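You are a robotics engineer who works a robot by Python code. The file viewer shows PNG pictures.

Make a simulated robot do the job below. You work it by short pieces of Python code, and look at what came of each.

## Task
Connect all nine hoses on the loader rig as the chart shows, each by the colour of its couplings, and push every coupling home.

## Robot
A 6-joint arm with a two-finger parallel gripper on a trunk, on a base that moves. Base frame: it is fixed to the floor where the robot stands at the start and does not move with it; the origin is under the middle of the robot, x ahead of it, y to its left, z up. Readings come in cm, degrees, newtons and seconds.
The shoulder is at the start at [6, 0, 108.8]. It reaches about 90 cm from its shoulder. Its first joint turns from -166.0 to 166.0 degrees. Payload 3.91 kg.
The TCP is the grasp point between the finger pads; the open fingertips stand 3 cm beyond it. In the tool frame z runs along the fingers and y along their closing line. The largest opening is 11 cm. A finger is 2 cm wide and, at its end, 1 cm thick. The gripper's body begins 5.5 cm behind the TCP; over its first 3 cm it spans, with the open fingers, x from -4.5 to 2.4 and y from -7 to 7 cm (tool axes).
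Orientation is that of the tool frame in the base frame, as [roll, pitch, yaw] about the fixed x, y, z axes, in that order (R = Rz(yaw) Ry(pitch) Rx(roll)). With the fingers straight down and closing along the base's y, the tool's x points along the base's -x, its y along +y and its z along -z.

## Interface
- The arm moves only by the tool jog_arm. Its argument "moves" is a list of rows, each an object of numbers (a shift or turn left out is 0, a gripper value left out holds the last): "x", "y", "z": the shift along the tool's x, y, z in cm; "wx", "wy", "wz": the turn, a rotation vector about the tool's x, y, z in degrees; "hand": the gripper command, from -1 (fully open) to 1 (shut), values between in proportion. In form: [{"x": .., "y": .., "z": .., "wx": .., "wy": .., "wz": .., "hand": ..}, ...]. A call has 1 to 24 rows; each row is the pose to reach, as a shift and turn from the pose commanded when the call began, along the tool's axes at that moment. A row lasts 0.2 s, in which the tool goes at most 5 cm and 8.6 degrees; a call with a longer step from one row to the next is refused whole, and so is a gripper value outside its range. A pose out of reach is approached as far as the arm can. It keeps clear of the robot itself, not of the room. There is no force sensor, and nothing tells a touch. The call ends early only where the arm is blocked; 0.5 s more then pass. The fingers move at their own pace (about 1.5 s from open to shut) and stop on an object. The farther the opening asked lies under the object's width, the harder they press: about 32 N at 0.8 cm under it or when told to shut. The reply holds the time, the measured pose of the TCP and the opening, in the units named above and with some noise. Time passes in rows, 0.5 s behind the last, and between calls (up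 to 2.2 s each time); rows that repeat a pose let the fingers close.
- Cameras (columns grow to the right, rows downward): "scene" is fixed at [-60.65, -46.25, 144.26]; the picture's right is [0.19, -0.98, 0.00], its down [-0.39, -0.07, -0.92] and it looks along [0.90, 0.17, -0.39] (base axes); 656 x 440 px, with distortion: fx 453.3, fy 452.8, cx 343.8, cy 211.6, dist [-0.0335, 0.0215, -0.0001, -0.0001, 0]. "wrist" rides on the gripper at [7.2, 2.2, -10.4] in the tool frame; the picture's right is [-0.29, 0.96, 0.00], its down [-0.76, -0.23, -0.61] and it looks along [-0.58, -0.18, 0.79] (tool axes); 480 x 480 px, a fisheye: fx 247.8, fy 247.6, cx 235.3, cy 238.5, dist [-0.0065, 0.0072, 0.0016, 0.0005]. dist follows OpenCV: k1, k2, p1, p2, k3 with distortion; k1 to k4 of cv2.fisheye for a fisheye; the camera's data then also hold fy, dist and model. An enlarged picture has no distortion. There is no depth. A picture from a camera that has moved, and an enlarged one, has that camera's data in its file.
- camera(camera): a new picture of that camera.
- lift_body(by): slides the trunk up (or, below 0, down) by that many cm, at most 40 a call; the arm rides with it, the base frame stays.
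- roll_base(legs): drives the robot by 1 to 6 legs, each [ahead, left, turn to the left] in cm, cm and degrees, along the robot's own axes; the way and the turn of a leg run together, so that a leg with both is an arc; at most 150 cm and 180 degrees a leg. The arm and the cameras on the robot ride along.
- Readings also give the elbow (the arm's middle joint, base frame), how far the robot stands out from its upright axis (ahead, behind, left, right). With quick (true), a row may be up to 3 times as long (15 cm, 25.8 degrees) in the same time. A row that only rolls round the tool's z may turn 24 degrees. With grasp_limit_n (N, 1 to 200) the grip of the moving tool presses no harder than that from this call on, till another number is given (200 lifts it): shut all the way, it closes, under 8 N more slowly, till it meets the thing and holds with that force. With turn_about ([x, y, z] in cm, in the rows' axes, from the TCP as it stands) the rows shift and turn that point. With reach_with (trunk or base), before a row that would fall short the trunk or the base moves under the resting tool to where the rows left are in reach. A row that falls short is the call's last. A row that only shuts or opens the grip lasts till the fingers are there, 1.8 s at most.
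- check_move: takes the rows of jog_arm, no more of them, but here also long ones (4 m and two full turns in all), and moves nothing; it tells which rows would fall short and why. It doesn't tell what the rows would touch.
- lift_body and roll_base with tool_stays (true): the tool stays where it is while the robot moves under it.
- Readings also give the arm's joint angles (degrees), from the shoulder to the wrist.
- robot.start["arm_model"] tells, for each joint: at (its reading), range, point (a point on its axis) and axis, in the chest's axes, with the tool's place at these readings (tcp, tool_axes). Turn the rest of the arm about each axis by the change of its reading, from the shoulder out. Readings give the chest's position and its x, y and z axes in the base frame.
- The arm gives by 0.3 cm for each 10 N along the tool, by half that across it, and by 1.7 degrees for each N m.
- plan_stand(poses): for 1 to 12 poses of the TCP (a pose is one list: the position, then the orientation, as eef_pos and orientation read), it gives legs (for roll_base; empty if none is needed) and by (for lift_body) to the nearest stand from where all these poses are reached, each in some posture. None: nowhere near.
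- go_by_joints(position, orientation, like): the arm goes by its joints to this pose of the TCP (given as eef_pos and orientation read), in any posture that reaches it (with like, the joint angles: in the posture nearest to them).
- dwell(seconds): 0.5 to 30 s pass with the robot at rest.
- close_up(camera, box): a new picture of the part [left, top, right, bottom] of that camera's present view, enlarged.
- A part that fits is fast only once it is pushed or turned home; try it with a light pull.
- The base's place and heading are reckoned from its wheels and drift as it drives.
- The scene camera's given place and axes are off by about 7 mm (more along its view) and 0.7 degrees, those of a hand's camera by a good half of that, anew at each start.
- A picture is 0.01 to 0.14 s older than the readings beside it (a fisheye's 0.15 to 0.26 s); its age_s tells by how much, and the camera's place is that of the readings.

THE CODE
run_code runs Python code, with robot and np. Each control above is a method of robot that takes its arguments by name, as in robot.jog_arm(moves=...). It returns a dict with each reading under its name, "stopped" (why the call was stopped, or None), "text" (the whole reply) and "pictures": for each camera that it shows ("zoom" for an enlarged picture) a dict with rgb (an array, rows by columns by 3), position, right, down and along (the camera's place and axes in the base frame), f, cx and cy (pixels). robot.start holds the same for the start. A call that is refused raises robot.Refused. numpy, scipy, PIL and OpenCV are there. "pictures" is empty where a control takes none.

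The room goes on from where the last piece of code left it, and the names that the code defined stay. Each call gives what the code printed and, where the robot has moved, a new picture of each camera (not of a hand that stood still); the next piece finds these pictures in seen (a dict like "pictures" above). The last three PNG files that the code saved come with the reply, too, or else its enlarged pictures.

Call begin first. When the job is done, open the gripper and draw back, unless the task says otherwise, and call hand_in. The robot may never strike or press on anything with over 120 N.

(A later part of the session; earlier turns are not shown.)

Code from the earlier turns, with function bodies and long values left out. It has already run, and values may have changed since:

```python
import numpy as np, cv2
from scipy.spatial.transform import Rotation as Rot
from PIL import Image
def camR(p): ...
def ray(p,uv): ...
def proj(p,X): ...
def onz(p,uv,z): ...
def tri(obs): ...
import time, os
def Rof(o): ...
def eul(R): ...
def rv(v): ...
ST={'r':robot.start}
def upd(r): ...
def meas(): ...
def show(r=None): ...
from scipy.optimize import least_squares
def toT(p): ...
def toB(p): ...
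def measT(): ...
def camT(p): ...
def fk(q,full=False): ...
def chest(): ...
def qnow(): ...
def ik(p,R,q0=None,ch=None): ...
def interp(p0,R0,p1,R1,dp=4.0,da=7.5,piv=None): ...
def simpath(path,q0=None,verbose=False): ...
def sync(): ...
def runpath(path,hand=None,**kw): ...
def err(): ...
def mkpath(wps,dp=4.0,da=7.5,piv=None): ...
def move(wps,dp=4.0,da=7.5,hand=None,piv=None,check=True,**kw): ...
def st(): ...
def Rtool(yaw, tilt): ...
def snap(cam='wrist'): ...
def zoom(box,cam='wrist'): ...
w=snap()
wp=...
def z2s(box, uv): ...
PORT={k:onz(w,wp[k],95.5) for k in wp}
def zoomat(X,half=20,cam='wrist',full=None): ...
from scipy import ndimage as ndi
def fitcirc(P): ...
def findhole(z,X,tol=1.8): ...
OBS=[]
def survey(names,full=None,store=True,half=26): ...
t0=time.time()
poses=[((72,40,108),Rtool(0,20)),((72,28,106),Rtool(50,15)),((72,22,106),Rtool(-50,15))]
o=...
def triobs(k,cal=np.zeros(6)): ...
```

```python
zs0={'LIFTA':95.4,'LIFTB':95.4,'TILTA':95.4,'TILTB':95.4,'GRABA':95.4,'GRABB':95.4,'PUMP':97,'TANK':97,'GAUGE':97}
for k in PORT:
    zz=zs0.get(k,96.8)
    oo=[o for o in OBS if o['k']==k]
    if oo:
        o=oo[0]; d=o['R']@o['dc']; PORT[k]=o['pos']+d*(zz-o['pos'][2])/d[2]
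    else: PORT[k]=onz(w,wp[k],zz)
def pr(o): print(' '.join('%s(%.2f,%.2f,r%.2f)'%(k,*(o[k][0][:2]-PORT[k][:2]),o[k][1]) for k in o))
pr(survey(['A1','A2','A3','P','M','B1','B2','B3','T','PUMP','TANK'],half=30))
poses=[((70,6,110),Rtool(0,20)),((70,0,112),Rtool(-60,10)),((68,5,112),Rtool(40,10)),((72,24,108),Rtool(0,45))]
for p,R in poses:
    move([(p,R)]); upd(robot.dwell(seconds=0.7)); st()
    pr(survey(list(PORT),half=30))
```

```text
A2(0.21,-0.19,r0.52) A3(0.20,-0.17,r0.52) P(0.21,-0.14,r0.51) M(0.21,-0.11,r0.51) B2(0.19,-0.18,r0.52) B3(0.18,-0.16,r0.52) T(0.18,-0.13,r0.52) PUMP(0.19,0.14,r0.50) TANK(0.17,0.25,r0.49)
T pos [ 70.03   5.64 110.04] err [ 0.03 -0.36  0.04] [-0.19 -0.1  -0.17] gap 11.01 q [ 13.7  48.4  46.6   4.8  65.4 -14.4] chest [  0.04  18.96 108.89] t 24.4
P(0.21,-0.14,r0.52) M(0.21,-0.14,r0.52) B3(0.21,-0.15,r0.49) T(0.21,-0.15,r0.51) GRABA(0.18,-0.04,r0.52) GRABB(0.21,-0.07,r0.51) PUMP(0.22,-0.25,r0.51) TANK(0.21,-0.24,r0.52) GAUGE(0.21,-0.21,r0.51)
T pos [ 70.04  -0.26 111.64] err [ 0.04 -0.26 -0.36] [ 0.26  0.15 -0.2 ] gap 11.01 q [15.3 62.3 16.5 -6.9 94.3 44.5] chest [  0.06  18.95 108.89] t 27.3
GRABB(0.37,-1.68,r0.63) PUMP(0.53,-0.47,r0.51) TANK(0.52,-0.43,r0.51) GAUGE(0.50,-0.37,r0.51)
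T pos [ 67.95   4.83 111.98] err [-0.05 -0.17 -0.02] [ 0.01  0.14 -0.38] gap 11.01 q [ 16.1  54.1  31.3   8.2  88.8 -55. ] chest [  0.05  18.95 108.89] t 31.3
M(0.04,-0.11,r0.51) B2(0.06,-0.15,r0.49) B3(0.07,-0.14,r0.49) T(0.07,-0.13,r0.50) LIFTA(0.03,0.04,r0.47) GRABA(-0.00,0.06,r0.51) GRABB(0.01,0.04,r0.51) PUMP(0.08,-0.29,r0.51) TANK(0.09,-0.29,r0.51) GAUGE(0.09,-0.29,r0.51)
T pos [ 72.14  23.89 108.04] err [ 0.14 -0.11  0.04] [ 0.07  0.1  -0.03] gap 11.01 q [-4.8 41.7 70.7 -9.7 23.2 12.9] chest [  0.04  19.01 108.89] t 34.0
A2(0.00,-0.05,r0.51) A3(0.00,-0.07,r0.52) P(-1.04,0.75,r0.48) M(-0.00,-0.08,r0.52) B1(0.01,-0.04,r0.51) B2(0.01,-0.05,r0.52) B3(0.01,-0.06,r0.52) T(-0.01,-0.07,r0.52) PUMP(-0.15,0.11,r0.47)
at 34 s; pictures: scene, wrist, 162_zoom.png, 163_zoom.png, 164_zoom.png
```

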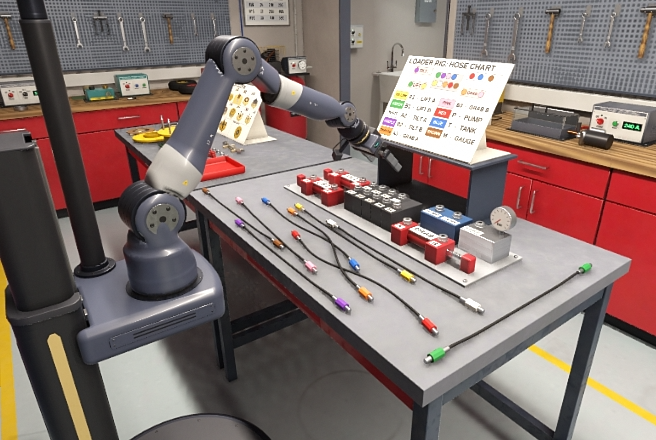

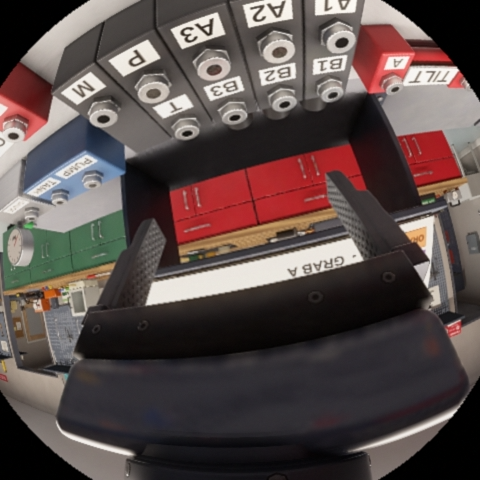

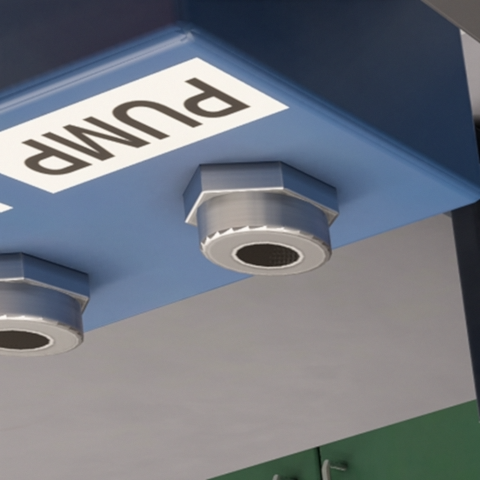

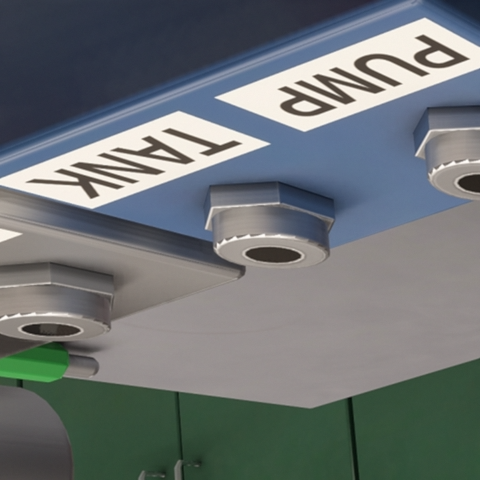

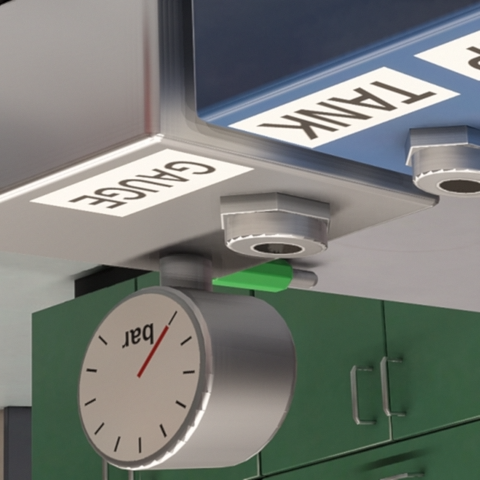

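```python
poses=[((70,48,112),Rtool(0,20)),((68,48,110),Rtool(55,12)),((70,46,110),Rtool(-35,20))]
for p,R in poses:
    move([(p,R)]); upd(robot.dwell(seconds=0.7)); st()
    pr(survey(['A1','A2','A3','B1','B2','B3','LIFTA','LIFTB','TILTA','TILTB'],half=30))
names=list(PORT)
def bundle(obs):
    def f(x):
        cal=x[:6];X=x[6:].reshape(-1,3);res=[];Rc=rv(cal[3:])
        for o in obs:
            pos=o['pos']+o['R']@cal[:3]; d=o['R']@Rc@o['dc']
            res.append(np.cross(X[names.index(o['k'])]-pos,d))
        return np.r_[np.concatenate(res),cal[:3]*0.1,cal[3:]*0.1]
    s=least_squares(f,np.r_[np.zeros(6),np.concatenate([PORT[k] for k in names])],loss='soft_l1',f_scale=0.05)
    return s
s=bundle(OBS)
res=np.linalg.norm(s.fun[:-6].reshape(-1,3),axis=1)
print('cal',s.x[:6],'res med',np.median(res),np.sort(res)[-10:])
for k,X in zip(names,s.x[6:].reshape(-1,3)): print(k,X,[round(float(r_),2) for r_,o in zip(res,OBS) if o['k']==k])
```

```text
T pos [ 70.04  47.71 111.76] err [ 0.04 -0.29 -0.24] [-0.28  0.1  -0.1 ] gap 11.01 q [-26.1  60.2  21.8  -9.1  80.2  26.9] chest [ -0.02  19.07 108.82] t 37.2
A1(-0.16,0.08,r0.52) A2(-0.16,0.08,r0.51) A3(-0.15,0.07,r0.50) B1(-0.18,0.11,r0.51) B2(-0.17,0.11,r0.50) B3(-0.16,0.11,r0.50) LIFTA(-0.18,-0.10,r0.52) LIFTB(0.12,0.62,r0.52) TILTA(-0.18,-0.07,r0.52) TILTB(-0.17,-0.04,r0.52)
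T pos [ 68.05  47.74 109.88] err [ 0.05 -0.26 -0.12] [-0.03  0.14  0.02] gap 11.01 q [-22.3  63.1  18.1   6.4  88.6 -31.7] chest [ -0.02  19.07 108.82] t 39.9
A1(-0.20,0.19,r0.53) B1(-0.19,0.19,r0.50) LIFTA(-0.23,0.08,r0.52) LIFTB(0.07,0.78,r0.52) TILTA(-0.21,0.09,r0.52) TILTB(-0.22,0.11,r0.52)
T pos [ 69.97  45.77 109.93] err [-0.03 -0.23 -0.07] [-0.02  0.14 -0.03] gap 11.01 q [-27.2  66.6  12.7 -17.6  91.1  60.9] chest [ -0.02  19.08 108.82] t 43.6
A1(0.19,-0.10,r0.52) A2(0.17,-0.07,r0.51) B1(0.18,-0.06,r0.50) B2(0.16,-0.04,r0.50) B3(0.15,-0.01,r0.48) LIFTA(0.15,-0.35,r0.51) TILTA(0.18,-0.31,r0.53) TILTB(0.21,-0.25,r0.52)
cal [-0.21 -0.4   0.04 -0.3   0.16 -0.22] res med 0.04210399238150407 [0.11 0.12 0.12 0.13 0.13 0.13 0.16 0.18 0.91 1.19]
A1 [71.53 34.01 96.42] [0.02, 0.03, 0.09, 0.09, 0.16]
A2 [71.61 29.39 96.46] [0.05, 0.01, 0.02, 0.02, 0.05, 0.11, 0.12]
A3 [71.67 24.81 96.46] [0.03, 0.03, 0.04, 0.04, 0.05, 0.09]
P [71.83 20.2  96.3 ] [0.02, 0.03, 0.04, 0.04, 0.04, 0.91]
M [71.87 15.58 96.4 ] [0.04, 0.01, 0.03, 0.04, 0.03, 0.05]
B1 [77.94 34.1  96.42] [0.04, 0.01, 0.07, 0.1, 0.09, 0.13]
B2 [77.99 29.49 96.45] [0.04, 0.02, 0.04, 0.04, 0.03, 0.06, 0.08, 0.12]
B3 [78.1  24.89 96.43] [0.05, 0.03, 0.05, 0.06, 0.07, 0.02, 0.04, 0.1, 0.11]
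T [78.21 20.3  96.39] [0.04, 0.03, 0.03, 0.04, 0.05, 0.03, 0.07]
LIFTA [67.79 42.24 95.2 ] [0.02, 0.0, 0.03, 0.1, 0.1, 0.18]
LIFTB [67.47 55.19 95.39] [0.06, 0.05]
TILTA [79.78 42.43 95.23] [0.02, 0.01, 0.02, 0.09, 0.1, 0.13]
TILTB [79.51 55.37 95.28] [0.08, 0.02, 0.11, 0.09, 0.13]
GRABA [68.41  7.2  95.16] [0.01, 0.04, 0.04]
GRABB [68.66 -5.89 95.15] [0.02, 0.03, 1.19, 0.09]
PUMP [80.44  6.69 96.43] [0.03, 0.06, 0.02, 0.06, 0.02, 0.08]
TANK [80.59  0.07 96.4 ] [0.0, 0.04, 0.03, 0.06, 0.02]
GAUGE [80.78 -7.7  96.35] [0.03, 0.03, 0.07, 0.05]
at 44 s; pictures: scene, wrist, 197_zoom.png, 198_zoom.png, 199_zoom.png
```

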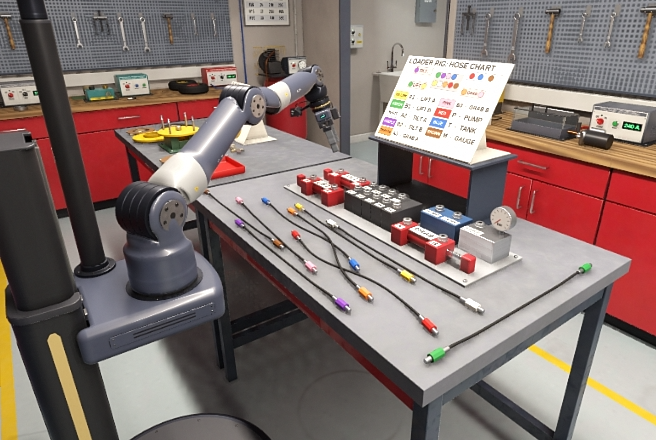

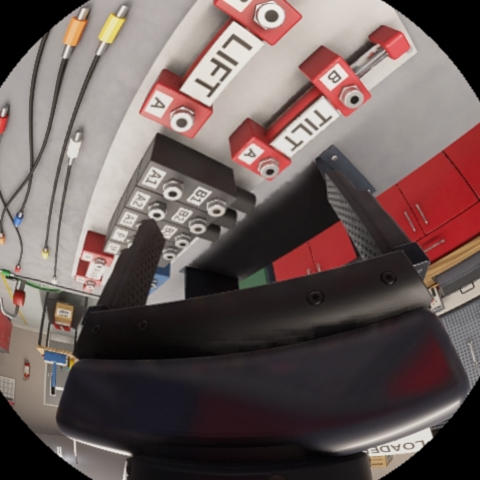

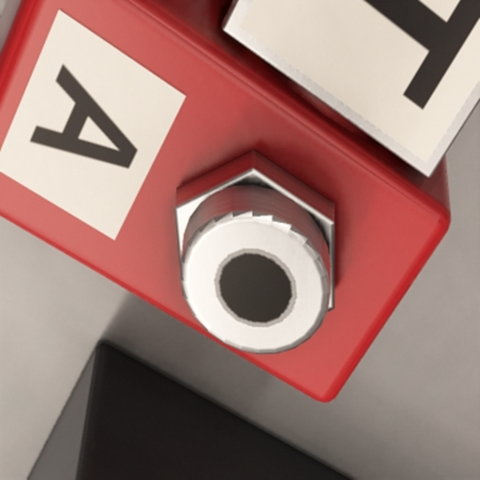

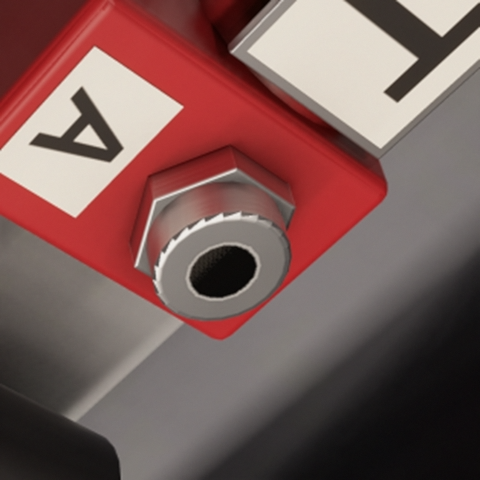

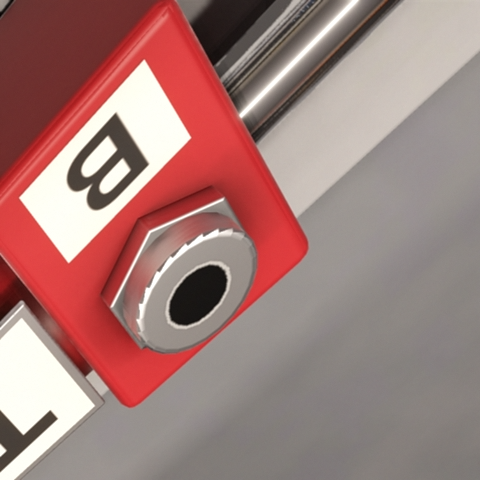

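```python
good=[o for o,r_ in zip(OBS,res) if r_<0.5]
s=bundle(good); CAL=s.x[:6].copy(); print(CAL)
for k,X in zip(names,s.x[6:].reshape(-1,3)): PORT[k]=X.copy()
for k in names: PORT[k][2]=95.2 if k[:4] in('LIFT','TILT','GRAB') else 96.4
PORT0={k:v.copy() for k,v in PORT.items()}
SC={'dp':np.zeros(3),'dR':np.eye(3)}
def fix(p,cam):
    q=camT(p); R=camR(q)
    if cam=='wrist':
        q['position']=q['position']+R@CAL[:3]; R=R@rv(CAL[3:])
    else:
        q['position']=q['position']+SC['dp']; R=SC['dR']@R
    q['right'],q['down'],q['along']=R[:,0],R[:,1],R[:,2]
    return q
def snap(cam='wrist'): return fix(robot.camera(camera=cam)['pictures'][cam],cam)
def zoom(box,cam='wrist'): return fix(robot.close_up(camera=cam,box=[float(b) for b in box])['pictures']['zoom'],cam)
def topview(p,z=88,X=(25,100),Y=(-40,85),s=8,name=None,grid=True):
    xs=np.arange(X[1],X[0],-1/s);ys=np.arange(Y[1],Y[0],-1/s)
    YY,XX=np.meshgrid(ys,xs);P=np.c_[XX.ravel(),YY.ravel(),np.full(XX.size,z)]
    uv=proj(p,P).astype(np.float32)
    im=cv2.remap(p['rgb'],uv[:,0].reshape(XX.shape),uv[:,1].reshape(XX.shape),cv2.INTER_CUBIC)
    if grid:
        for x in range(int(np.ceil(X[0]/10))*10,int(X[1]),10):
            r_=int((X[1]-x)*s); cv2.line(im,(0,r_),(12,r_),(255,255,0),1); cv2.putText(im,str(x),(14,r_+4),0,0.4,(255,255,0),1)
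            for y in range(int(np.ceil(Y[0]/10))*10,int(Y[1]),10):
                cv2.drawMarker(im,(int((Y[1]-y)*s),r_),(0,255,255),cv2.MARKER_CROSS,5,1)
        for y in range(int(np.ceil(Y[0]/10))*10,int(Y[1]),10):
            c_=int((Y[1]-y)*s); cv2.putText(im,str(y),(c_-8,12),0,0.4,(255,255,0),1)
    if name: Image.fromarray(im).save(name)
    return im
move([((62,40,120),Rtool(0,10)),((56,22,128),Rtool(0,0))]); upd(robot.dwell(seconds=0.7)); st()
w1=snap()
topview(w1,name='top.png');
```

```text
[-0.2  -0.38  0.02 -0.31  0.15 -0.22]
T pos [ 56.23  21.76 128.12] err [ 0.23 -0.24  0.12] [ 0.1 -0.2  0.1] gap 11.01 q [ -2.5  33.2  38.4   0.2 108.2   2.9] chest [  0.03  18.97 108.86] t 47.0
at 47 s; pictures: scene, wrist, top.png
```

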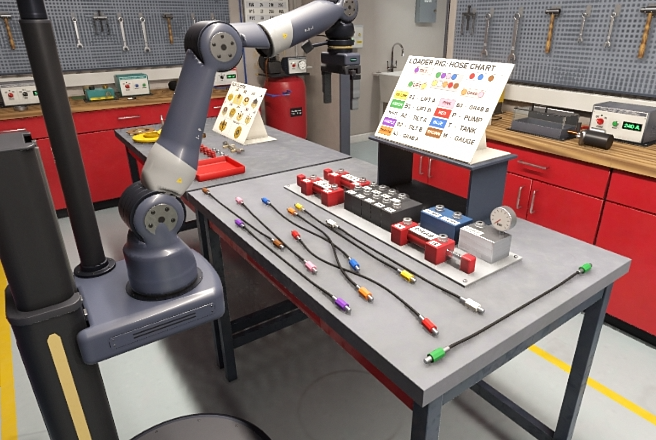

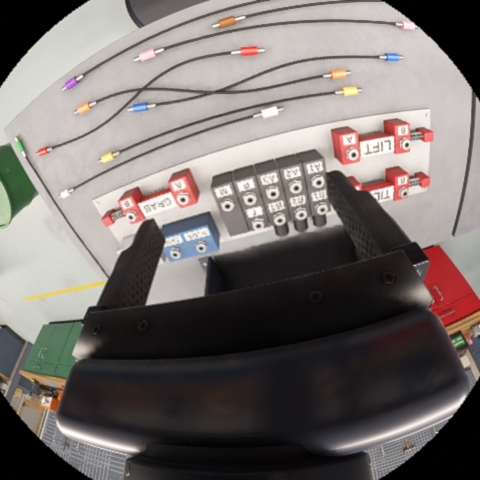

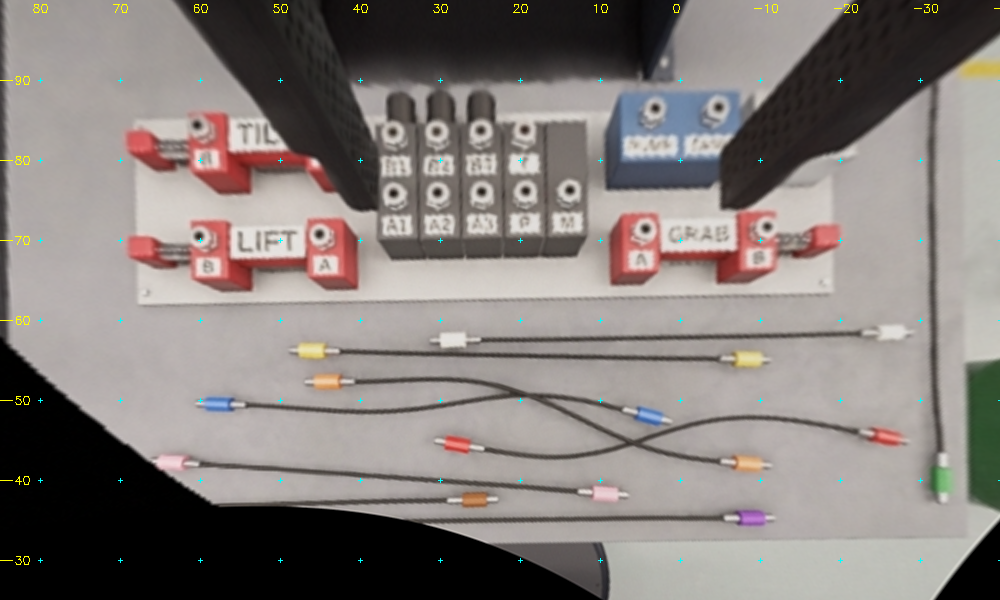

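```python
move([((44,24,106),Rtool(0,0))]); upd(robot.dwell(seconds=0.7)); st()
wa=snap(); za=zoomat([37.5,25.5,89],40,full=wa)
Image.fromarray(za['rgb']).save('za.png')
move([((37.5,16,104),Rtool(-90,-30))]); upd(robot.dwell(seconds=0.7)); st()
wb=snap(); zb=zoomat([37.5,25.5,89],40,full=wb)
Image.fromarray(zb['rgb']).save('zb.png')
```

```text
T pos [ 44.08  23.95 106.1 ] err [ 0.08 -0.05  0.1 ] [ 0.1 -0.2  0.1] gap 11.01 q [-6.7 19.9 96.1  0.2 63.8  7.1] chest [ -0.01  18.97 108.86] t 50.2
T pos [ 37.65  15.87 103.8 ] err [ 0.15 -0.13 -0.2 ] [-0.1  -0.09 -0.25] gap 11.01 q [ 23.5  19.4 107.4  29.7  68.5  52.3] chest [ -0.07  18.89 108.84] t 53.8
at 54 s; pictures: scene, wrist, za.png, zb.png
```

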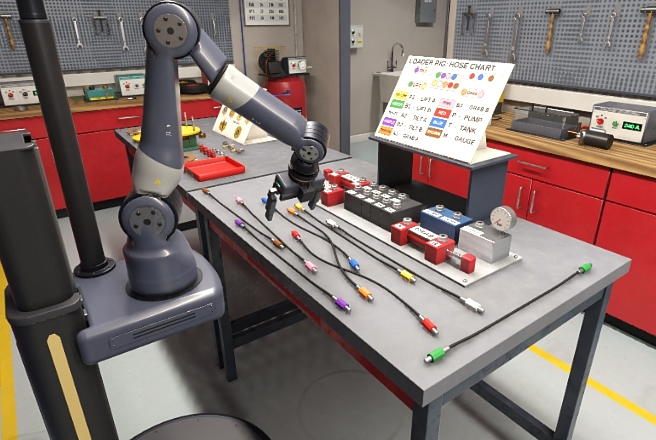

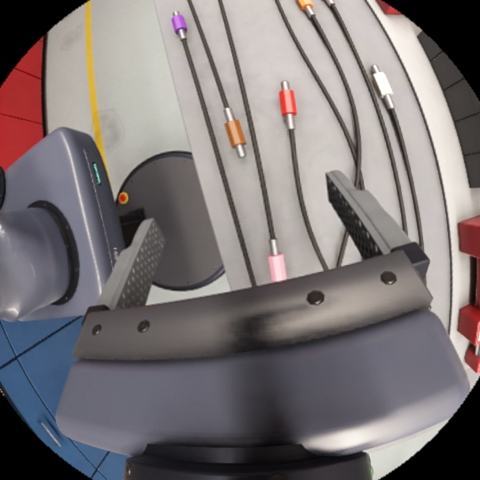

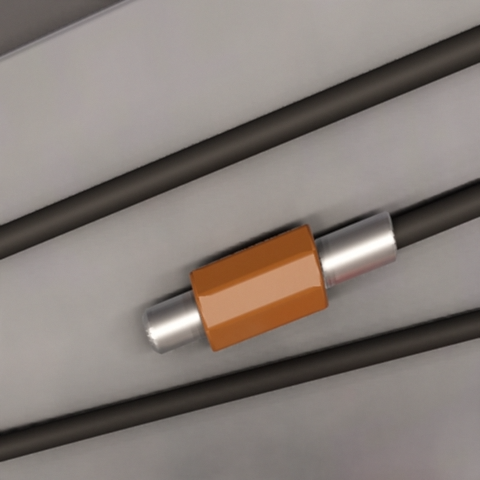

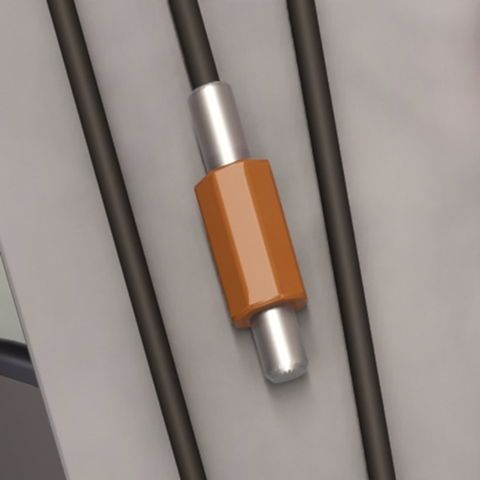

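```python
pts=[((316,250),(217,171)),((321,273),(243,162)),((197,296),(248,305)),((203,318),(276,295))]
for a,b in pts: print(tri([(za,a),(zb,b)]))
zc=88.3
for n,uv in [('tip',(143,330)),('nip-',(165,300)),('nip+',(175,348)),('body f-',(190,272)),('body f+',(215,351)),('body b-',(310,224)),('body b+',(329,305)),('fer-',(388,211)),('fer+',(396,259)),('hose-',(440,195)),('hose+',(446,230))]:
    print(n,onz(za,uv,zc))
```

```text
(array([37.52, 27.27, 89.45]), [0.016954041049201552, 0.016954041049185867])
(array([38.04, 27.3 , 89.33]), [0.04251798878921013, 0.04251798878921178])
(array([37.53, 24.36, 89.86]), [0.04159580099439747, 0.04159580099440243])
(array([38.07, 24.38, 89.77]), [0.04652213497643335, 0.046522134976451114])
tip [37.91 22.74 88.3 ]
nip- [37.48 23.49 88.3 ]
nip+ [38.5  23.39 88.3 ]
body f- [37.12 24.27 88.3 ]
body f+ [38.85 24.34 88.3 ]
body b- [37.05 27.32 88.3 ]
body b+ [38.73 27.37 88.3 ]
fer- [37.34 29.15 88.3 ]
fer+ [38.3  29.15 88.3 ]
hose- [37.4  30.38 88.3 ]
hose+ [38.09 30.41 88.3 ]
at 54 s; pictures: none, as the robot has not moved
```

```python
zsA=camT(robot.close_up(camera='scene',box=[335,165,445,240])['pictures']['zoom'])
zsB=camT(robot.close_up(camera='scene',box=[400,190,510,265])['pictures']['zoom'])
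zsC=camT(robot.close_up(camera='scene',box=[280,150,390,225])['pictures']['zoom'])
```

```text
at 54 s; pictures: 214_zoom.png, 215_zoom.png, 216_zoom.png
```

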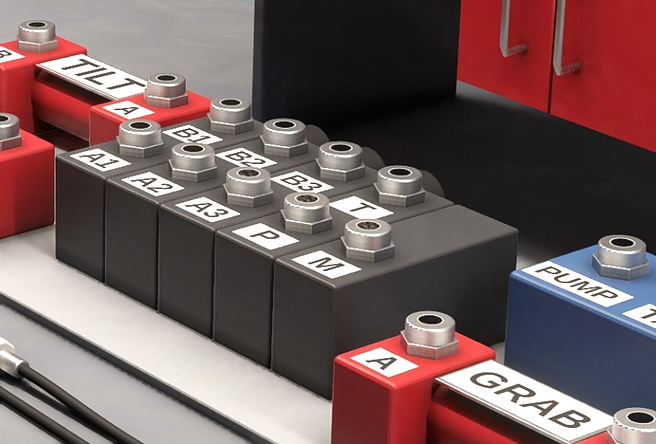

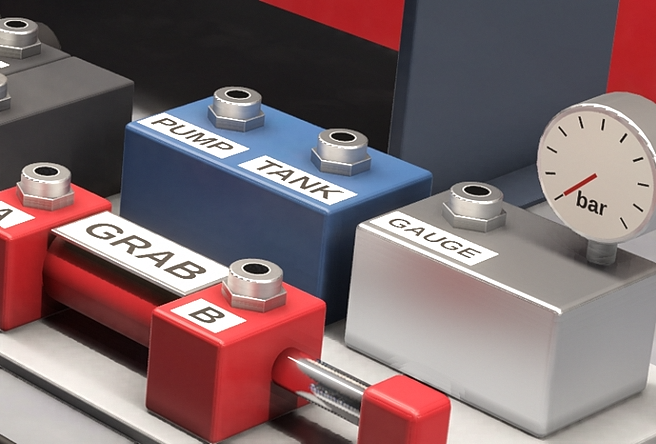

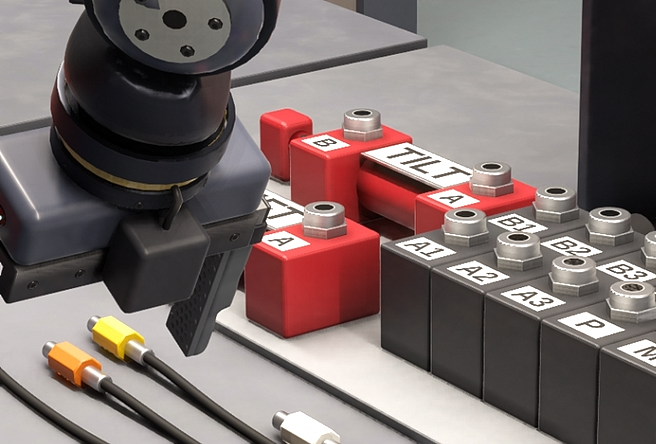

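```python
def refine(z,uv,rad=(13,7)):
    g=z['rgb'].astype(float).mean(2); u,v=uv
    yy,xx=np.mgrid[0:g.shape[0],0:g.shape[1]]
    for _ in range(3):
        m=(((xx-u)/rad[0])**2+((yy-v)/rad[1])**2<1)
        wgt=np.clip(130-g,0,60)*m
        u,v=(wgt*xx).sum()/wgt.sum(),(wgt*yy).sum()/wgt.sum()
    return np.array([u,v])
SO=[]
for z,dd in [(zsA,{'A1':(139,124),'A2':(192,149),'A3':(248,174),'P':(306,199),'M':(368,225),'B1':(230,102),'B2':(284,124),'B3':(341,147),'T':(400,172),'TILTA':(166,78),'TILTB':(37,24),'GRABA':(431,319),'PUMP':(621,242)}),
             (zsB,{'PUMP':(237,94),'TANK':(343,136),'GAUGE':(476,190),'GRABA':(46,171),'GRABB':(256,268)}),(zsC,{'TILTB':(362,112),'TILTA':(492,167),'LIFTA':(325,207)})]:
    for k,uv in dd.items(): SO.append((z,refine(z,uv),PORT[k],k))
def scfit(SO):
    def f(x):
        res=[]
        for z,uv,X,k in SO:
            q=dict(z);R=rv(x[3:])@camR(z);q['position']=z['position']+x[:3];q['right'],q['down'],q['along']=R.T
            res.append(proj(q,X)-uv)
        return np.r_[np.concatenate(res),x[:3]/1.5,x[3:]/1.0]
    return least_squares(f,np.zeros(6))
s=scfit(SO); print(s.x); 
for (z,uv,X,k),e in zip(SO,s.fun[:-6].reshape(-1,2)): print(k,e)
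SC['dp']=s.x[:3];SC['dR']=rv(s.x[3:])
sc=snap('scene')
zz=zoomat([37.9,25.8,88.8],37,'scene',full=sc); print(proj(zz,[37.9,25.8,88.8]))
```

```text
[ 0.69 -0.99  1.58  0.23  0.06  0.85]
A1 [ 0.03 -0.29]
A2 [ 0.16 -0.3 ]
A3 [-0.58 -0.04]
P [ 0.52 -0.39]
M [ 0.27 -0.06]
B1 [ 0.07 -0.33]
B2 [-0.77  1.82]
B3 [-0.33  1.01]
T [0.08 0.3 ]
TILTA [-0.19 -0.38]
TILTB [-0.2  -0.18]
GRABA [ 0.41 -0.29]
PUMP [-0.09 -0.28]
PUMP [-0.45 -0.01]
TANK [-0.27 -0.24]
GAUGE [1.33 0.09]
GRABA [ 0.16 -0.11]
GRABB [-0.94  0.04]
TILTB [ 0.   -0.12]
TILTA [-0.1  -0.46]
LIFTA [0.84 0.23]
[328.65 221.58]
at 54 s; pictures: 218_zoom.png
```

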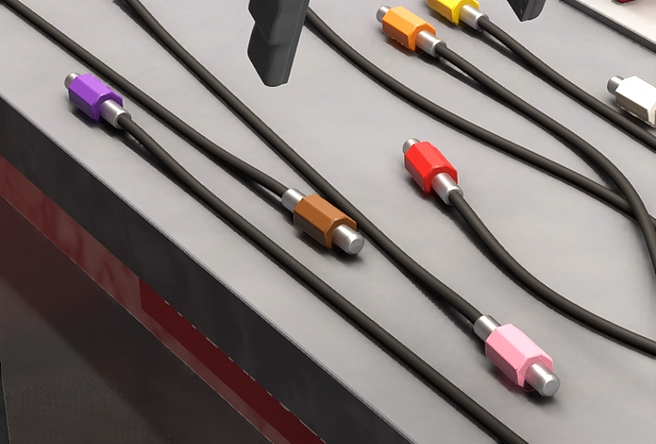

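```python
def hand_for(gap): return 1-2*gap/11.0
def grip(gap=None,hand=None,**kw):
    h=hand_for(gap) if hand is None else hand
    r=upd(robot.jog_arm(moves=[dict(hand=float(h))],**kw)); return r
move([((42,0,108),Rtool(-36,20))],hand=hand_for(3.0)); upd(robot.dwell(seconds=1.0)); st()
sc=snap('scene'); p,R=measT()
zz=zoomat(p-R[:,2]*4,50,'scene',full=sc)
def overlay(z,lines,name,col=(0,255,0),scale=1):
    im=np.ascontiguousarray(z['rgb'].copy())
    if scale!=1: im=cv2.resize(im,None,fx=scale,fy=scale,interpolation=cv2.INTER_CUBIC)
    for L in lines:
        uv=np.atleast_2d(proj(z,L)); uv=(uv+0.5)*scale-0.5
        if len(uv)==1: cv2.drawMarker(im,tuple(np.round(uv[0]).astype(int)),(255,0,0),cv2.MARKER_CROSS,9,1)
        else: cv2.polylines(im,[np.round(uv*16).astype(np.int32)],False,col,1,cv2.LINE_AA,4)
    if name: Image.fromarray(im).save(name)
    return im
def fingerlines(p,R,gap):
    L=[]
    for sy in(-1,1):
        y=sy*gap/2
        L.append(np.array([[-1,y,-5.5],[-1,y,3],[1,y,3],[1,y,-5.5]])@R.T+p)
        L.append(np.array([[-1,y,3],[-1,y+sy,3],[1,y+sy,3],[1,y,3]])@R.T+p)
    return L
overlay(zz,fingerlines(p,R,ST['r']['finger_gap']),'o1.png',scale=1.5)
wz=zoomat(p+R[:,2]*1.5,60)
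overlay(wz,fingerlines(p,R,ST['r']['finger_gap']),'o2.png',scale=1.5);
```

```text
T pos [ 42.13  -0.07 108.03] err [ 0.13 -0.07  0.03] [ 0.06  0.08 -0.1 ] gap 3.07 q [ 26.9  13.1 103.3  -4.7  44.1  12.5] chest [ -0.08  18.88 108.84] t 57.5
at 58 s; pictures: scene, wrist, o1.png, o2.png
```

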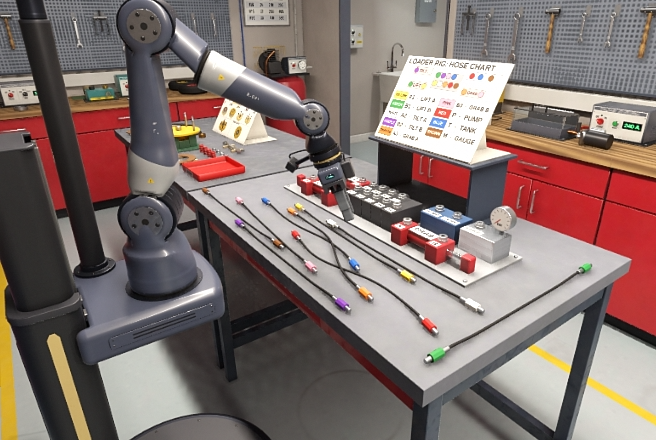

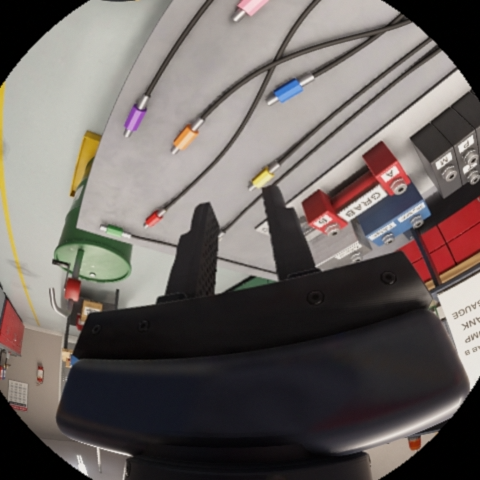

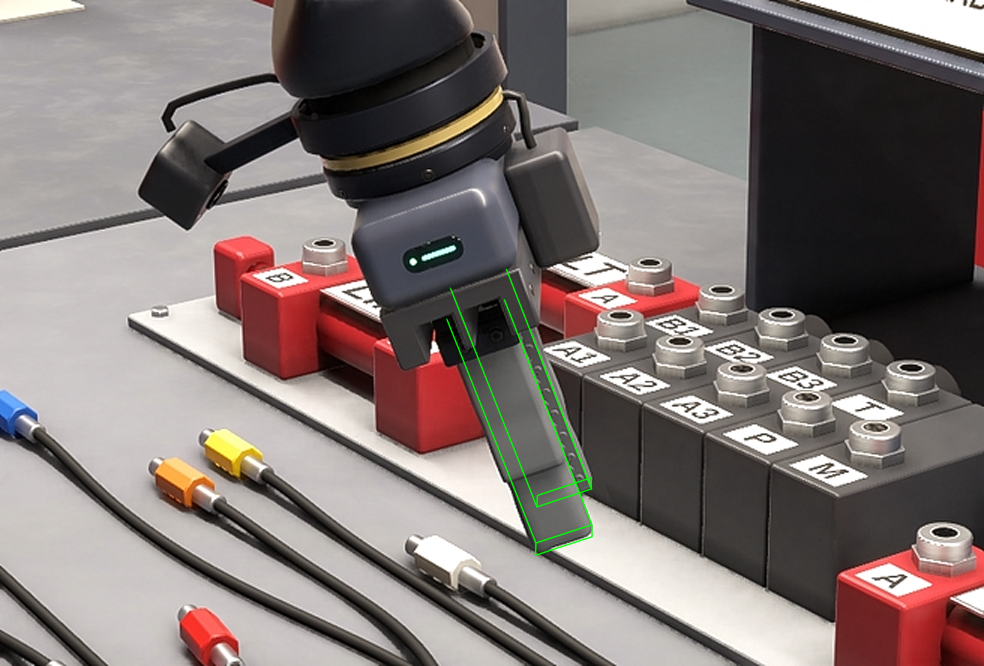

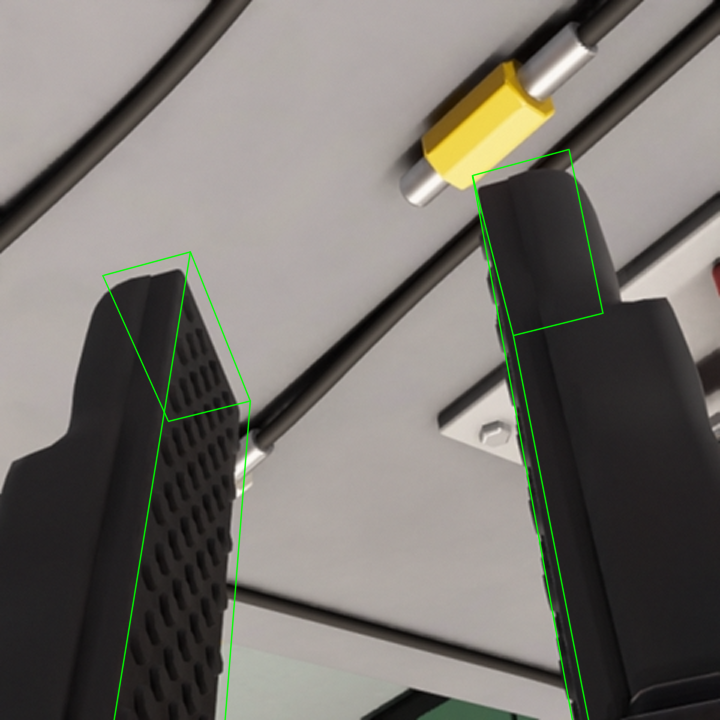

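```python
TABLE=88.0
def grasp_geom(th,clear=0.15,sfw=0.0):
    # coupling centre in tool frame and axis in tool frame for pick tilt th
    t=np.radians(th); a=np.array([np.cos(t),0,np.sin(t)]); up=np.array([np.sin(t),0,-np.cos(t)])
    corner=np.array([-1,0,3.0]); h=0.8-clear
    # middle of the wedge at axis height
    mid=0.5*(h/np.tan(t)-h*np.tan(t)) if False else 0.5*(h/np.tan(t)-h/np.tan(np.pi/2-t))
    c=corner+up*h+a*(mid+sfw)
    return c,a
def pickpose(C,yaw,th,sfw=0.0,clear=0.15):
    R=Rtool(yaw+180,-th); c,a=grasp_geom(th,clear,sfw)
    return np.array(C,float)-R@c,R
def inspose(P,yaw,th,c=None,dz=0):
    R=Rtool(yaw,90-th); c=grasp_geom(th)[0] if c is None else c
    return np.array(P,float)+[0,0,1.5+dz]-R@c,R
print(grasp_geom(45),grasp_geom(50))
for th in (45,50):
  for k in names:
    out=[]
    for yaw in (-30,0,30):
        p,R=inspose(PORT[k],yaw,th); q,e=ik(p,R,[0,50,50,0,40,0]); out.append('%d: e%.1f J3 %.0f J5 %.0f'%(yaw,e,q[2],q[4]))
    print(th,k,out)
for n,C,yaw in [('purR',(35.3,-8.5,88.8),-90),('purL',(35.3,45,88.8),90),('whiteR',(58,-26,88.8),-90),('greenN',(40,-32,88.8),180),('brownL',(37,79,88.8),90),('pinkL',(42,63,88.8),90),('x',(50,20,88.8),180),('x',(50,0,88.8),-135)]:
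    p,R=pickpose(C,yaw,45); q,e=ik(p,R,[0,30,90,0,70,np.clip(-((yaw+360)%360-180),-150,150)]); print(n,q,round(e,2))
```

```text
(array([-0.54,  0.  ,  2.54]), array([0.71, 0.  , 0.71])) (array([-0.58,  0.  ,  2.49]), array([0.64, 0.  , 0.77]))
45 A1 ['-30: e0.0 J3 63 J5 46', '0: e0.0 J3 76 J5 17', '30: e0.0 J3 75 J5 20']
45 A2 ['-30: e0.0 J3 68 J5 42', '0: e0.0 J3 79 J5 13', '30: e0.0 J3 76 J5 24']
45 A3 ['-30: e0.0 J3 71 J5 37', '0: e0.0 J3 80 J5 10', '30: e0.0 J3 76 J5 27']
45 P ['-30: e0.0 J3 73 J5 33', '0: e0.0 J3 81 J5 8', '30: e0.0 J3 74 J5 31']
45 M ['-30: e0.0 J3 75 J5 29', '0: e0.0 J3 80 J5 9', '30: e0.0 J3 72 J5 35']
45 B1 ['-30: e0.0 J3 45 J5 50', '0: e0.0 J3 60 J5 22', '30: e0.0 J3 58 J5 27']
45 B2 ['-30: e0.0 J3 50 J5 46', '0: e0.0 J3 63 J5 19', '30: e0.0 J3 59 J5 29']
45 B3 ['-30: e0.0 J3 54 J5 42', '0: e0.0 J3 64 J5 17', '30: e0.0 J3 59 J5 32']
45 T ['-30: e0.0 J3 56 J5 38', '0: e0.0 J3 65 J5 16', '30: e0.0 J3 58 J5 36']
45 LIFTA ['-30: e0.0 J3 61 J5 52', '0: e0.0 J3 77 J5 22', '30: e0.0 J3 80 J5 12']
45 LIFTB ['-30: e0.0 J3 35 J5 68', '0: e0.0 J3 59 J5 36', '30: e0.0 J3 67 J5 14']
45 TILTA ['-30: e0.0 J3 22 J5 62', '0: e0.0 J3 46 J5 30', '30: e0.0 J3 48 J5 27']
45 TILTB ['-30: e3.7 J3 2 J5 71', '0: e0.0 J3 21 J5 47', '30: e0.0 J3 32 J5 32']
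45 GRABA ['-30: e0.0 J3 83 J5 20', '0: e0.0 J3 85 J5 11', '30: e0.0 J3 74 J5 41']
45 GRABB ['-30: e0.0 J3 77 J5 12', '0: e0.0 J3 74 J5 24', '30: e0.0 J3 57 J5 54']
45 PUMP ['-30: e0.0 J3 52 J5 31', '0: e0.0 J3 55 J5 23', '30: e0.0 J3 40 J5 50']
45 TANK ['-30: e0.0 J3 49 J5 29', '0: e0.0 J3 49 J5 28', '30: e0.0 J3 29 J5 57']
45 GAUGE ['-30: e0.0 J3 42 J5 30', '0: e0.0 J3 38 J5 36', '30: e0.0 J3 2 J5 72']
50 A1 ['-30: e0.0 J3 60 J5 48', '0: e0.0 J3 72 J5 23', '30: e0.0 J3 71 J5 25']
50 A2 ['-30: e0.0 J3 65 J5 43', '0: e0.0 J3 75 J5 20', '30: e0.0 J3 72 J5 27']
50 A3 ['-30: e0.0 J3 68 J5 39', '0: e0.0 J3 77 J5 18', '30: e0.0 J3 72 J5 30']
50 P ['-30: e0.0 J3 70 J5 36', '0: e0.0 J3 77 J5 17', '30: e0.0 J3 71 J5 34']
50 M ['-30: e0.0 J3 72 J5 32', '0: e0.0 J3 77 J5 17', '30: e0.0 J3 69 J5 37']
50 B1 ['-30: e0.0 J3 41 J5 53', '0: e0.0 J3 56 J5 30', '30: e0.0 J3 54 J5 33']
50 B2 ['-30: e0.0 J3 46 J5 49', '0: e0.0 J3 58 J5 27', '30: e0.0 J3 55 J5 35']
50 B3 ['-30: e0.0 J3 50 J5 45', '0: e0.0 J3 60 J5 25', '30: e0.0 J3 55 J5 37']
50 T ['-30: e0.0 J3 53 J5 42', '0: e0.0 J3 61 J5 25', '30: e0.0 J3 54 J5 40']
50 LIFTA ['-30: e0.0 J3 59 J5 53', '0: e0.0 J3 74 J5 26', '30: e0.0 J3 76 J5 18']
50 LIFTB ['-30: e0.0 J3 32 J5 69', '0: e0.0 J3 56 J5 39', '30: e0.0 J3 63 J5 22']
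50 TILTA ['-30: e0.0 J3 17 J5 66', '0: e0.0 J3 41 J5 37', '30: e0.0 J3 43 J5 34']
50 TILTB ['-30: e4.3 J3 2 J5 72', '0: e0.0 J3 12 J5 55', '30: e0.0 J3 24 J5 42']
50 GRABA ['-30: e0.0 J3 80 J5 23', '0: e0.0 J3 82 J5 16', '30: e0.0 J3 72 J5 42']
50 GRABB ['-30: e0.0 J3 73 J5 19', '0: e0.0 J3 71 J5 28', '30: e0.0 J3 55 J5 55']
50 PUMP ['-30: e0.0 J3 47 J5 37', '0: e0.0 J3 50 J5 31', '30: e0.0 J3 36 J5 54']
50 TANK ['-30: e0.0 J3 43 J5 37', '0: e0.0 J3 44 J5 36', '30: e0.0 J3 24 J5 61']
50 GAUGE ['-30: e0.0 J3 36 J5 39', '0: e0.0 J3 32 J5 43', '30: e0.7 J3 2 J5 73']
purR [ 21.83  42.04 116.71 -88.6   41.24 -30.75] 0.0
purL [-18.66  41.85 117.46  87.22  41.92  29.92] 0.0
whiteR [ 29.61  67.45  53.95 -55.56  48.55 -84.2 ] 0.0
greenN [ 45.97  91.49   2.24 -34.33 115.   -52.7 ] 1.32
brownL [-54.37  60.59  69.36  67.16  26.15  88.68] 0.0
pinkL [-37.51  52.35  88.61  79.1   34.52  61.02] 0.0
x [ -0.56  68.05  52.66   0.77 104.26   0.98] 0.0
x [  8.37  62.62  64.69 -34.48  84.88 -39.49] 0.0
at 58 s; pictures: none, as the robot has not moved
```

```python
DIM=dict(bl=1.5,br=0.84,nr=0.49,nt=3.0,fr=0.48,ft=-3.3,ch=0.15)
def prims(D=None):
    D=D or DIM
    return [(-D['bl'],D['bl'],D['br'],D['br']),(D['bl'],D['nt']-D['ch'],D['nr'],D['nr']),(D['nt']-D['ch'],D['nt'],D['nr'],D['nr']-D['ch']),(D['ft'],-D['bl'],D['fr'],D['fr'])]
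def perp(a):
    e1=np.cross(a,[0.3,0.5,0.81]);e1/=np.linalg.norm(e1);return e1,np.cross(a,e1)
def inside_model(P,c,a,eps=0.03):
    s=(P-c)@a; r=np.linalg.norm(P-c-s[...,None]*a,axis=-1); m=np.zeros(s.shape,bool)
    for s0,s1,r0,r1 in prims(): m|=(s>s0+eps*0)&(s<s1-eps*0)&(r<r0+(r1-r0)*(s-s0)/(s1-s0)-eps)&(s<DIM['nt']-eps)&(np.abs(np.abs(s)-DIM['bl'])>eps*0.7)
    return m
def inside_fingers(P,tool):
    p,R,gap=tool; L=(P-p)@R; ay=np.abs(L[...,1])
    f=(np.abs(L[...,0])<1.12)&(L[...,2]<3.08)&(L[...,2]>-5.6)&(ay>gap/2-0.05)&(ay<gap/2+np.where(L[...,2]>0.9,1.15,2.0))
    b=(L[...,2]<-5.4)&(L[...,2]>-12)&(ay<7)&(L[...,0]<2.45)&(L[...,0]>-2.45)
    return f|b
def samples(cam,c,a,tool=None):
    o=np.array(cam['position']);v=c-o;v/=np.linalg.norm(v)
    n=np.cross(v,a);n/=np.linalg.norm(n);m=np.cross(a,n)  # m: along view, perpendicular to axis
    if m@v<0:m=-m
    out=[]  # (s, radius, angle(n=0,m=90), kind, prim)
    for pi,(s0,s1,r0,r1) in enumerate(prims()):
        if pi!=2:
            for s in np.linspace(s0+0.15,s1-0.12,10 if pi==0 else 8):
                for ph in (0,180): out.append((s,r0,ph,0,pi))
    D=DIM; fa=(v@a)>0   # camera sees the back faces if True
    def arc(s,r,far,pi,lo=15):
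        for ph in np.linspace(lo,180-lo,9): out.append((s,r,ph if far else -ph,1,pi))
    arc(D['bl'],D['br'],fa is False or not fa,0) if not fa else arc(D['bl'],D['br'],False,0)
    arc(-D['bl'],D['br'],fa,0)
    arc(D['nt'],D['nr']-D['ch'],not fa,2,40) if abs(v@a)<0.7 else arc(D['nt']-D['ch'],D['nr'],not fa,2,25)
    S=np.array(out,float);ph=np.radians(S[:,2])
    rad=np.cos(ph)[:,None]*n+np.sin(ph)[:,None]*m
    P=c+S[:,:1]*a+S[:,1:2]*rad
    T=np.where(S[:,3:4]==0,a,-np.sin(ph)[:,None]*n+np.cos(ph)[:,None]*m)
    d=o-P;d/=np.linalg.norm(d,axis=1)[:,None]
    ts=np.r_[np.arange(0.1,4,0.05),np.arange(4,12,0.25)]
    Q=P[:,None]+d[:,None]*ts[None,:,None]
    occ=inside_model(Q,c,a).any(1)
    if tool is not None: occ|=inside_fingers(Q,tool).any(1)
    return P[~occ],T[~occ],S[~occ]
def edgesearch(cam,P,T,rng):
    if 'lab' not in cam:
        im=cv2.GaussianBlur(cam['rgb'].astype(np.float32),(0,0),0.9); cam['lab']=np.sqrt(im+8)*16
    uv=np.atleast_2d(proj(cam,P));t=np.atleast_2d(proj(cam,P+T*0.02))-uv;t/=np.linalg.norm(t,axis=1)[:,None];n=np.c_[-t[:,1],t[:,0]]
    sc_=cam['f']/((P[0]-cam['position'])@cam['along']); R_=max(2.5,rng*sc_)
    ks=np.arange(-R_-1,R_+1.01,0.5);prof=0
    for off in(-1.5,0,1.5):
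        Q=(uv[:,None]+n[:,None]*ks[None,:,None]+t[:,None]*off).astype(np.float32)
        prof=prof+cv2.remap(cam['lab'],Q[...,0],Q[...,1],cv2.INTER_LINEAR,borderMode=cv2.BORDER_REPLICATE)/3
    g=np.linalg.norm(prof[:,4:]-prof[:,:-4],axis=2);kk=ks[2:-2]
    gw=np.minimum(g,60)*0.8+g*0.2; gw=gw*np.exp(-0.5*(kk/(R_*0.9))**2)
    j=gw.argmax(1);off=np.zeros(len(P));H,W=cam['rgb'].shape[:2]
    for i in range(len(P)):
        a_,b_=max(0,j[i]-3),min(len(kk),j[i]+4);w_=np.maximum(g[i,a_:b_]-0.6*g[i,j[i]],0)+1e-9;off[i]=(w_*kk[a_:b_]).sum()/w_.sum()
    st_=g[np.arange(len(P)),j]*((uv[:,0]>2)&(uv[:,0]<W-3)&(uv[:,1]>2)&(uv[:,1]<H-3))
    return uv+n*off[:,None],n,np.clip(st_/25,0,1)*(st_>6),sc_
def fitcoup(cams,c,a,prior=None,tools=None,rngs=(0.4,0.3,0.2,0.12,0.08,0.06)):
    c=np.array(c,float);a=np.array(a,float);a/=np.linalg.norm(a);c0,a0=c.copy(),a.copy()
    for rng in rngs:
        data=[]
        for i,cam in enumerate(cams):
            P,T,S=samples(cam,c,a,None if tools is None else tools[i])
            if len(P)<3: continue
            e,n,wt,sc_=edgesearch(cam,P,T,rng); wt=wt*np.where(S[:,4]==0,0.6,1.0); data.append((cam,P-c,e,n,wt,sc_))
        e1,e2=perp(a)
        def mk(x):
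            R=Rot.from_rotvec(e1*x[3]+e2*x[4]).as_matrix();return c+x[:3],R
        def f(x):
            cc,R=mk(x);res=[]
            for cam,L,e,n,wt,sc_ in data:
                r_=((np.atleast_2d(proj(cam,cc+L@R.T))-e)*n).sum(1)/sc_; k=rng*0.25
                res.append(np.sign(r_)*np.sqrt(np.log1p((r_/k)**2))*k/0.04*wt)
            res.append((cc-c0)/2);res.append((R@a-a0)/0.5)
            if prior: res.append(prior(cc,R@a))
            return np.concatenate(res)
        s=least_squares(f,np.zeros(5),diff_step=None,x_scale=[1,1,1,.3,.3],max_nfev=25)
        c,R=mk(s.x);a=R@a
    q=[]
    for cam,L,e,n,wt,sc_ in data:
        r_=((np.atleast_2d(proj(cam,c+L@R.T))-e)*n).sum(1)/sc_; q.append((int(((np.abs(r_)<0.04)&(wt>0.2)).sum()),len(r_)))
    return c,a,q
def drawcoup(cam,c,a,name=None,tool=None,scale=1.5,extra=[],crop=None):
    im=overlay(cam,extra,None,scale=scale,col=(0,255,255))
    P,T,S=samples(cam,c,a,tool)
    for uv in np.atleast_2d(proj(cam,P)):
        cv2.circle(im,tuple(np.round(((uv+0.5)*scale-0.5)*16).astype(int)),20,(0,255,0),-1,cv2.LINE_AA,4)
    if crop:
        uv=(proj(cam,c)*scale).astype(int);h=crop//2
        im=np.pad(im,((h,h),(h,h),(0,0)))[max(uv[1],0):max(uv[1],0)+2*h,max(uv[0],0):max(uv[0],0)+2*h]
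    if name: Image.fromarray(im).save(name)
    return im
c,a,q=fitcoup([za,zb,zz if False else zb][:2],[37.9,25.8,88.8],[0,-1,0]); print(c,a,q)
Image.fromarray(np.hstack([drawcoup(za,c,a),drawcoup(zb,c,a)])).save('o1.png')
```

```text
[37.88 25.88 88.6 ] [ 0.02 -0.93  0.38] [(49, 74), (34, 72)]
at 58 s; pictures: o1.png
```

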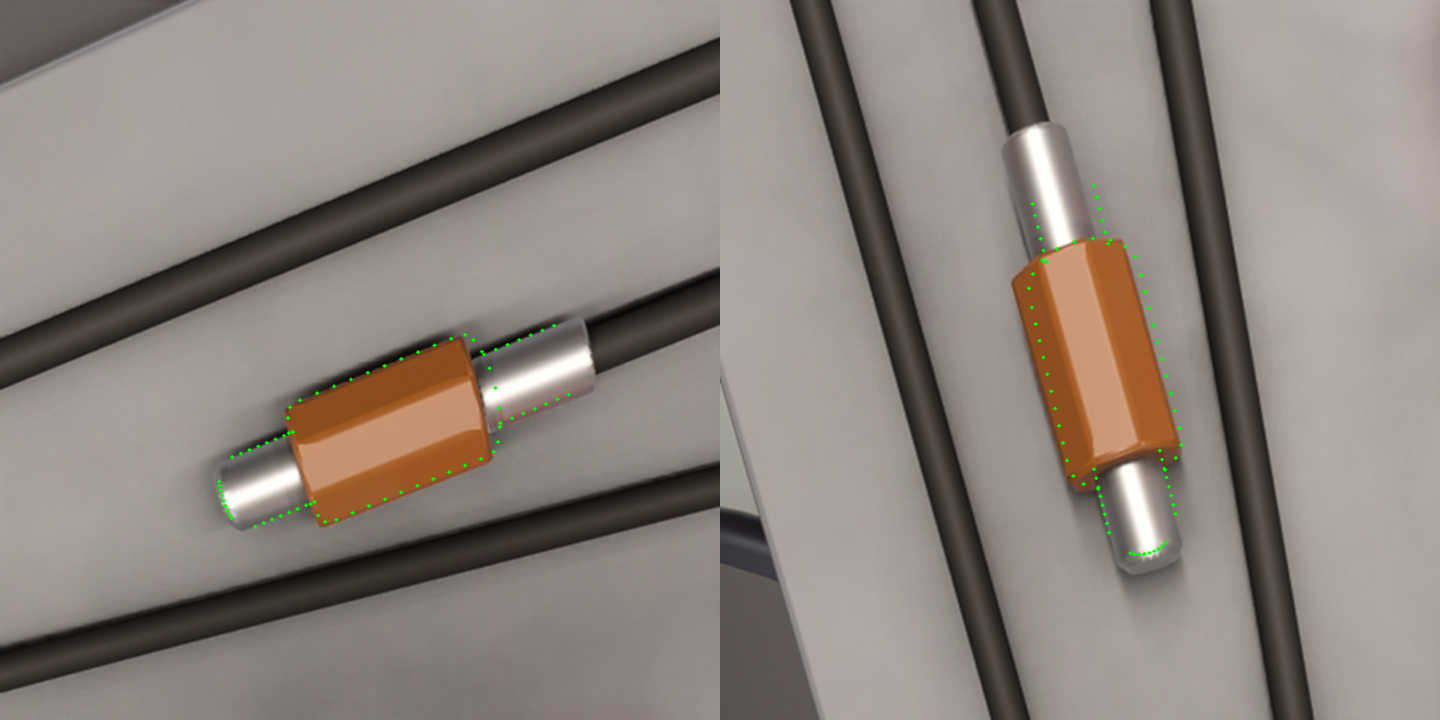

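```python
def lying(zc=None):
    zc=TABLE+0.8 if zc is None else zc
    return lambda c,a: np.array([(c[2]-zc)/0.02,a[2]/0.005])
ims=[]
for zc in (88.6,88.8):
  for z_ in (za,zb):
    c,a,q=fitcoup([z_],[37.9,25.8,zc],[0,-1,0],prior=lying(zc)); print(c,a,q)
    if zc==88.8: ims.append(drawcoup(z_,c,a))
Image.fromarray(np.hstack(ims)).save('o1.png')
```

```text
[37.88 25.93 88.6 ] [ 0.03 -1.   -0.  ] [(39, 72)]
[37.76 25.96 88.6 ] [-0.1 -1.   0. ] [(30, 74)]
[37.88 25.96 88.8 ] [ 0.03 -1.   -0.  ] [(41, 72)]
[37.78 25.92 88.8 ] [-0.1 -1.  -0. ] [(28, 74)]
at 58 s; pictures: o1.png
```

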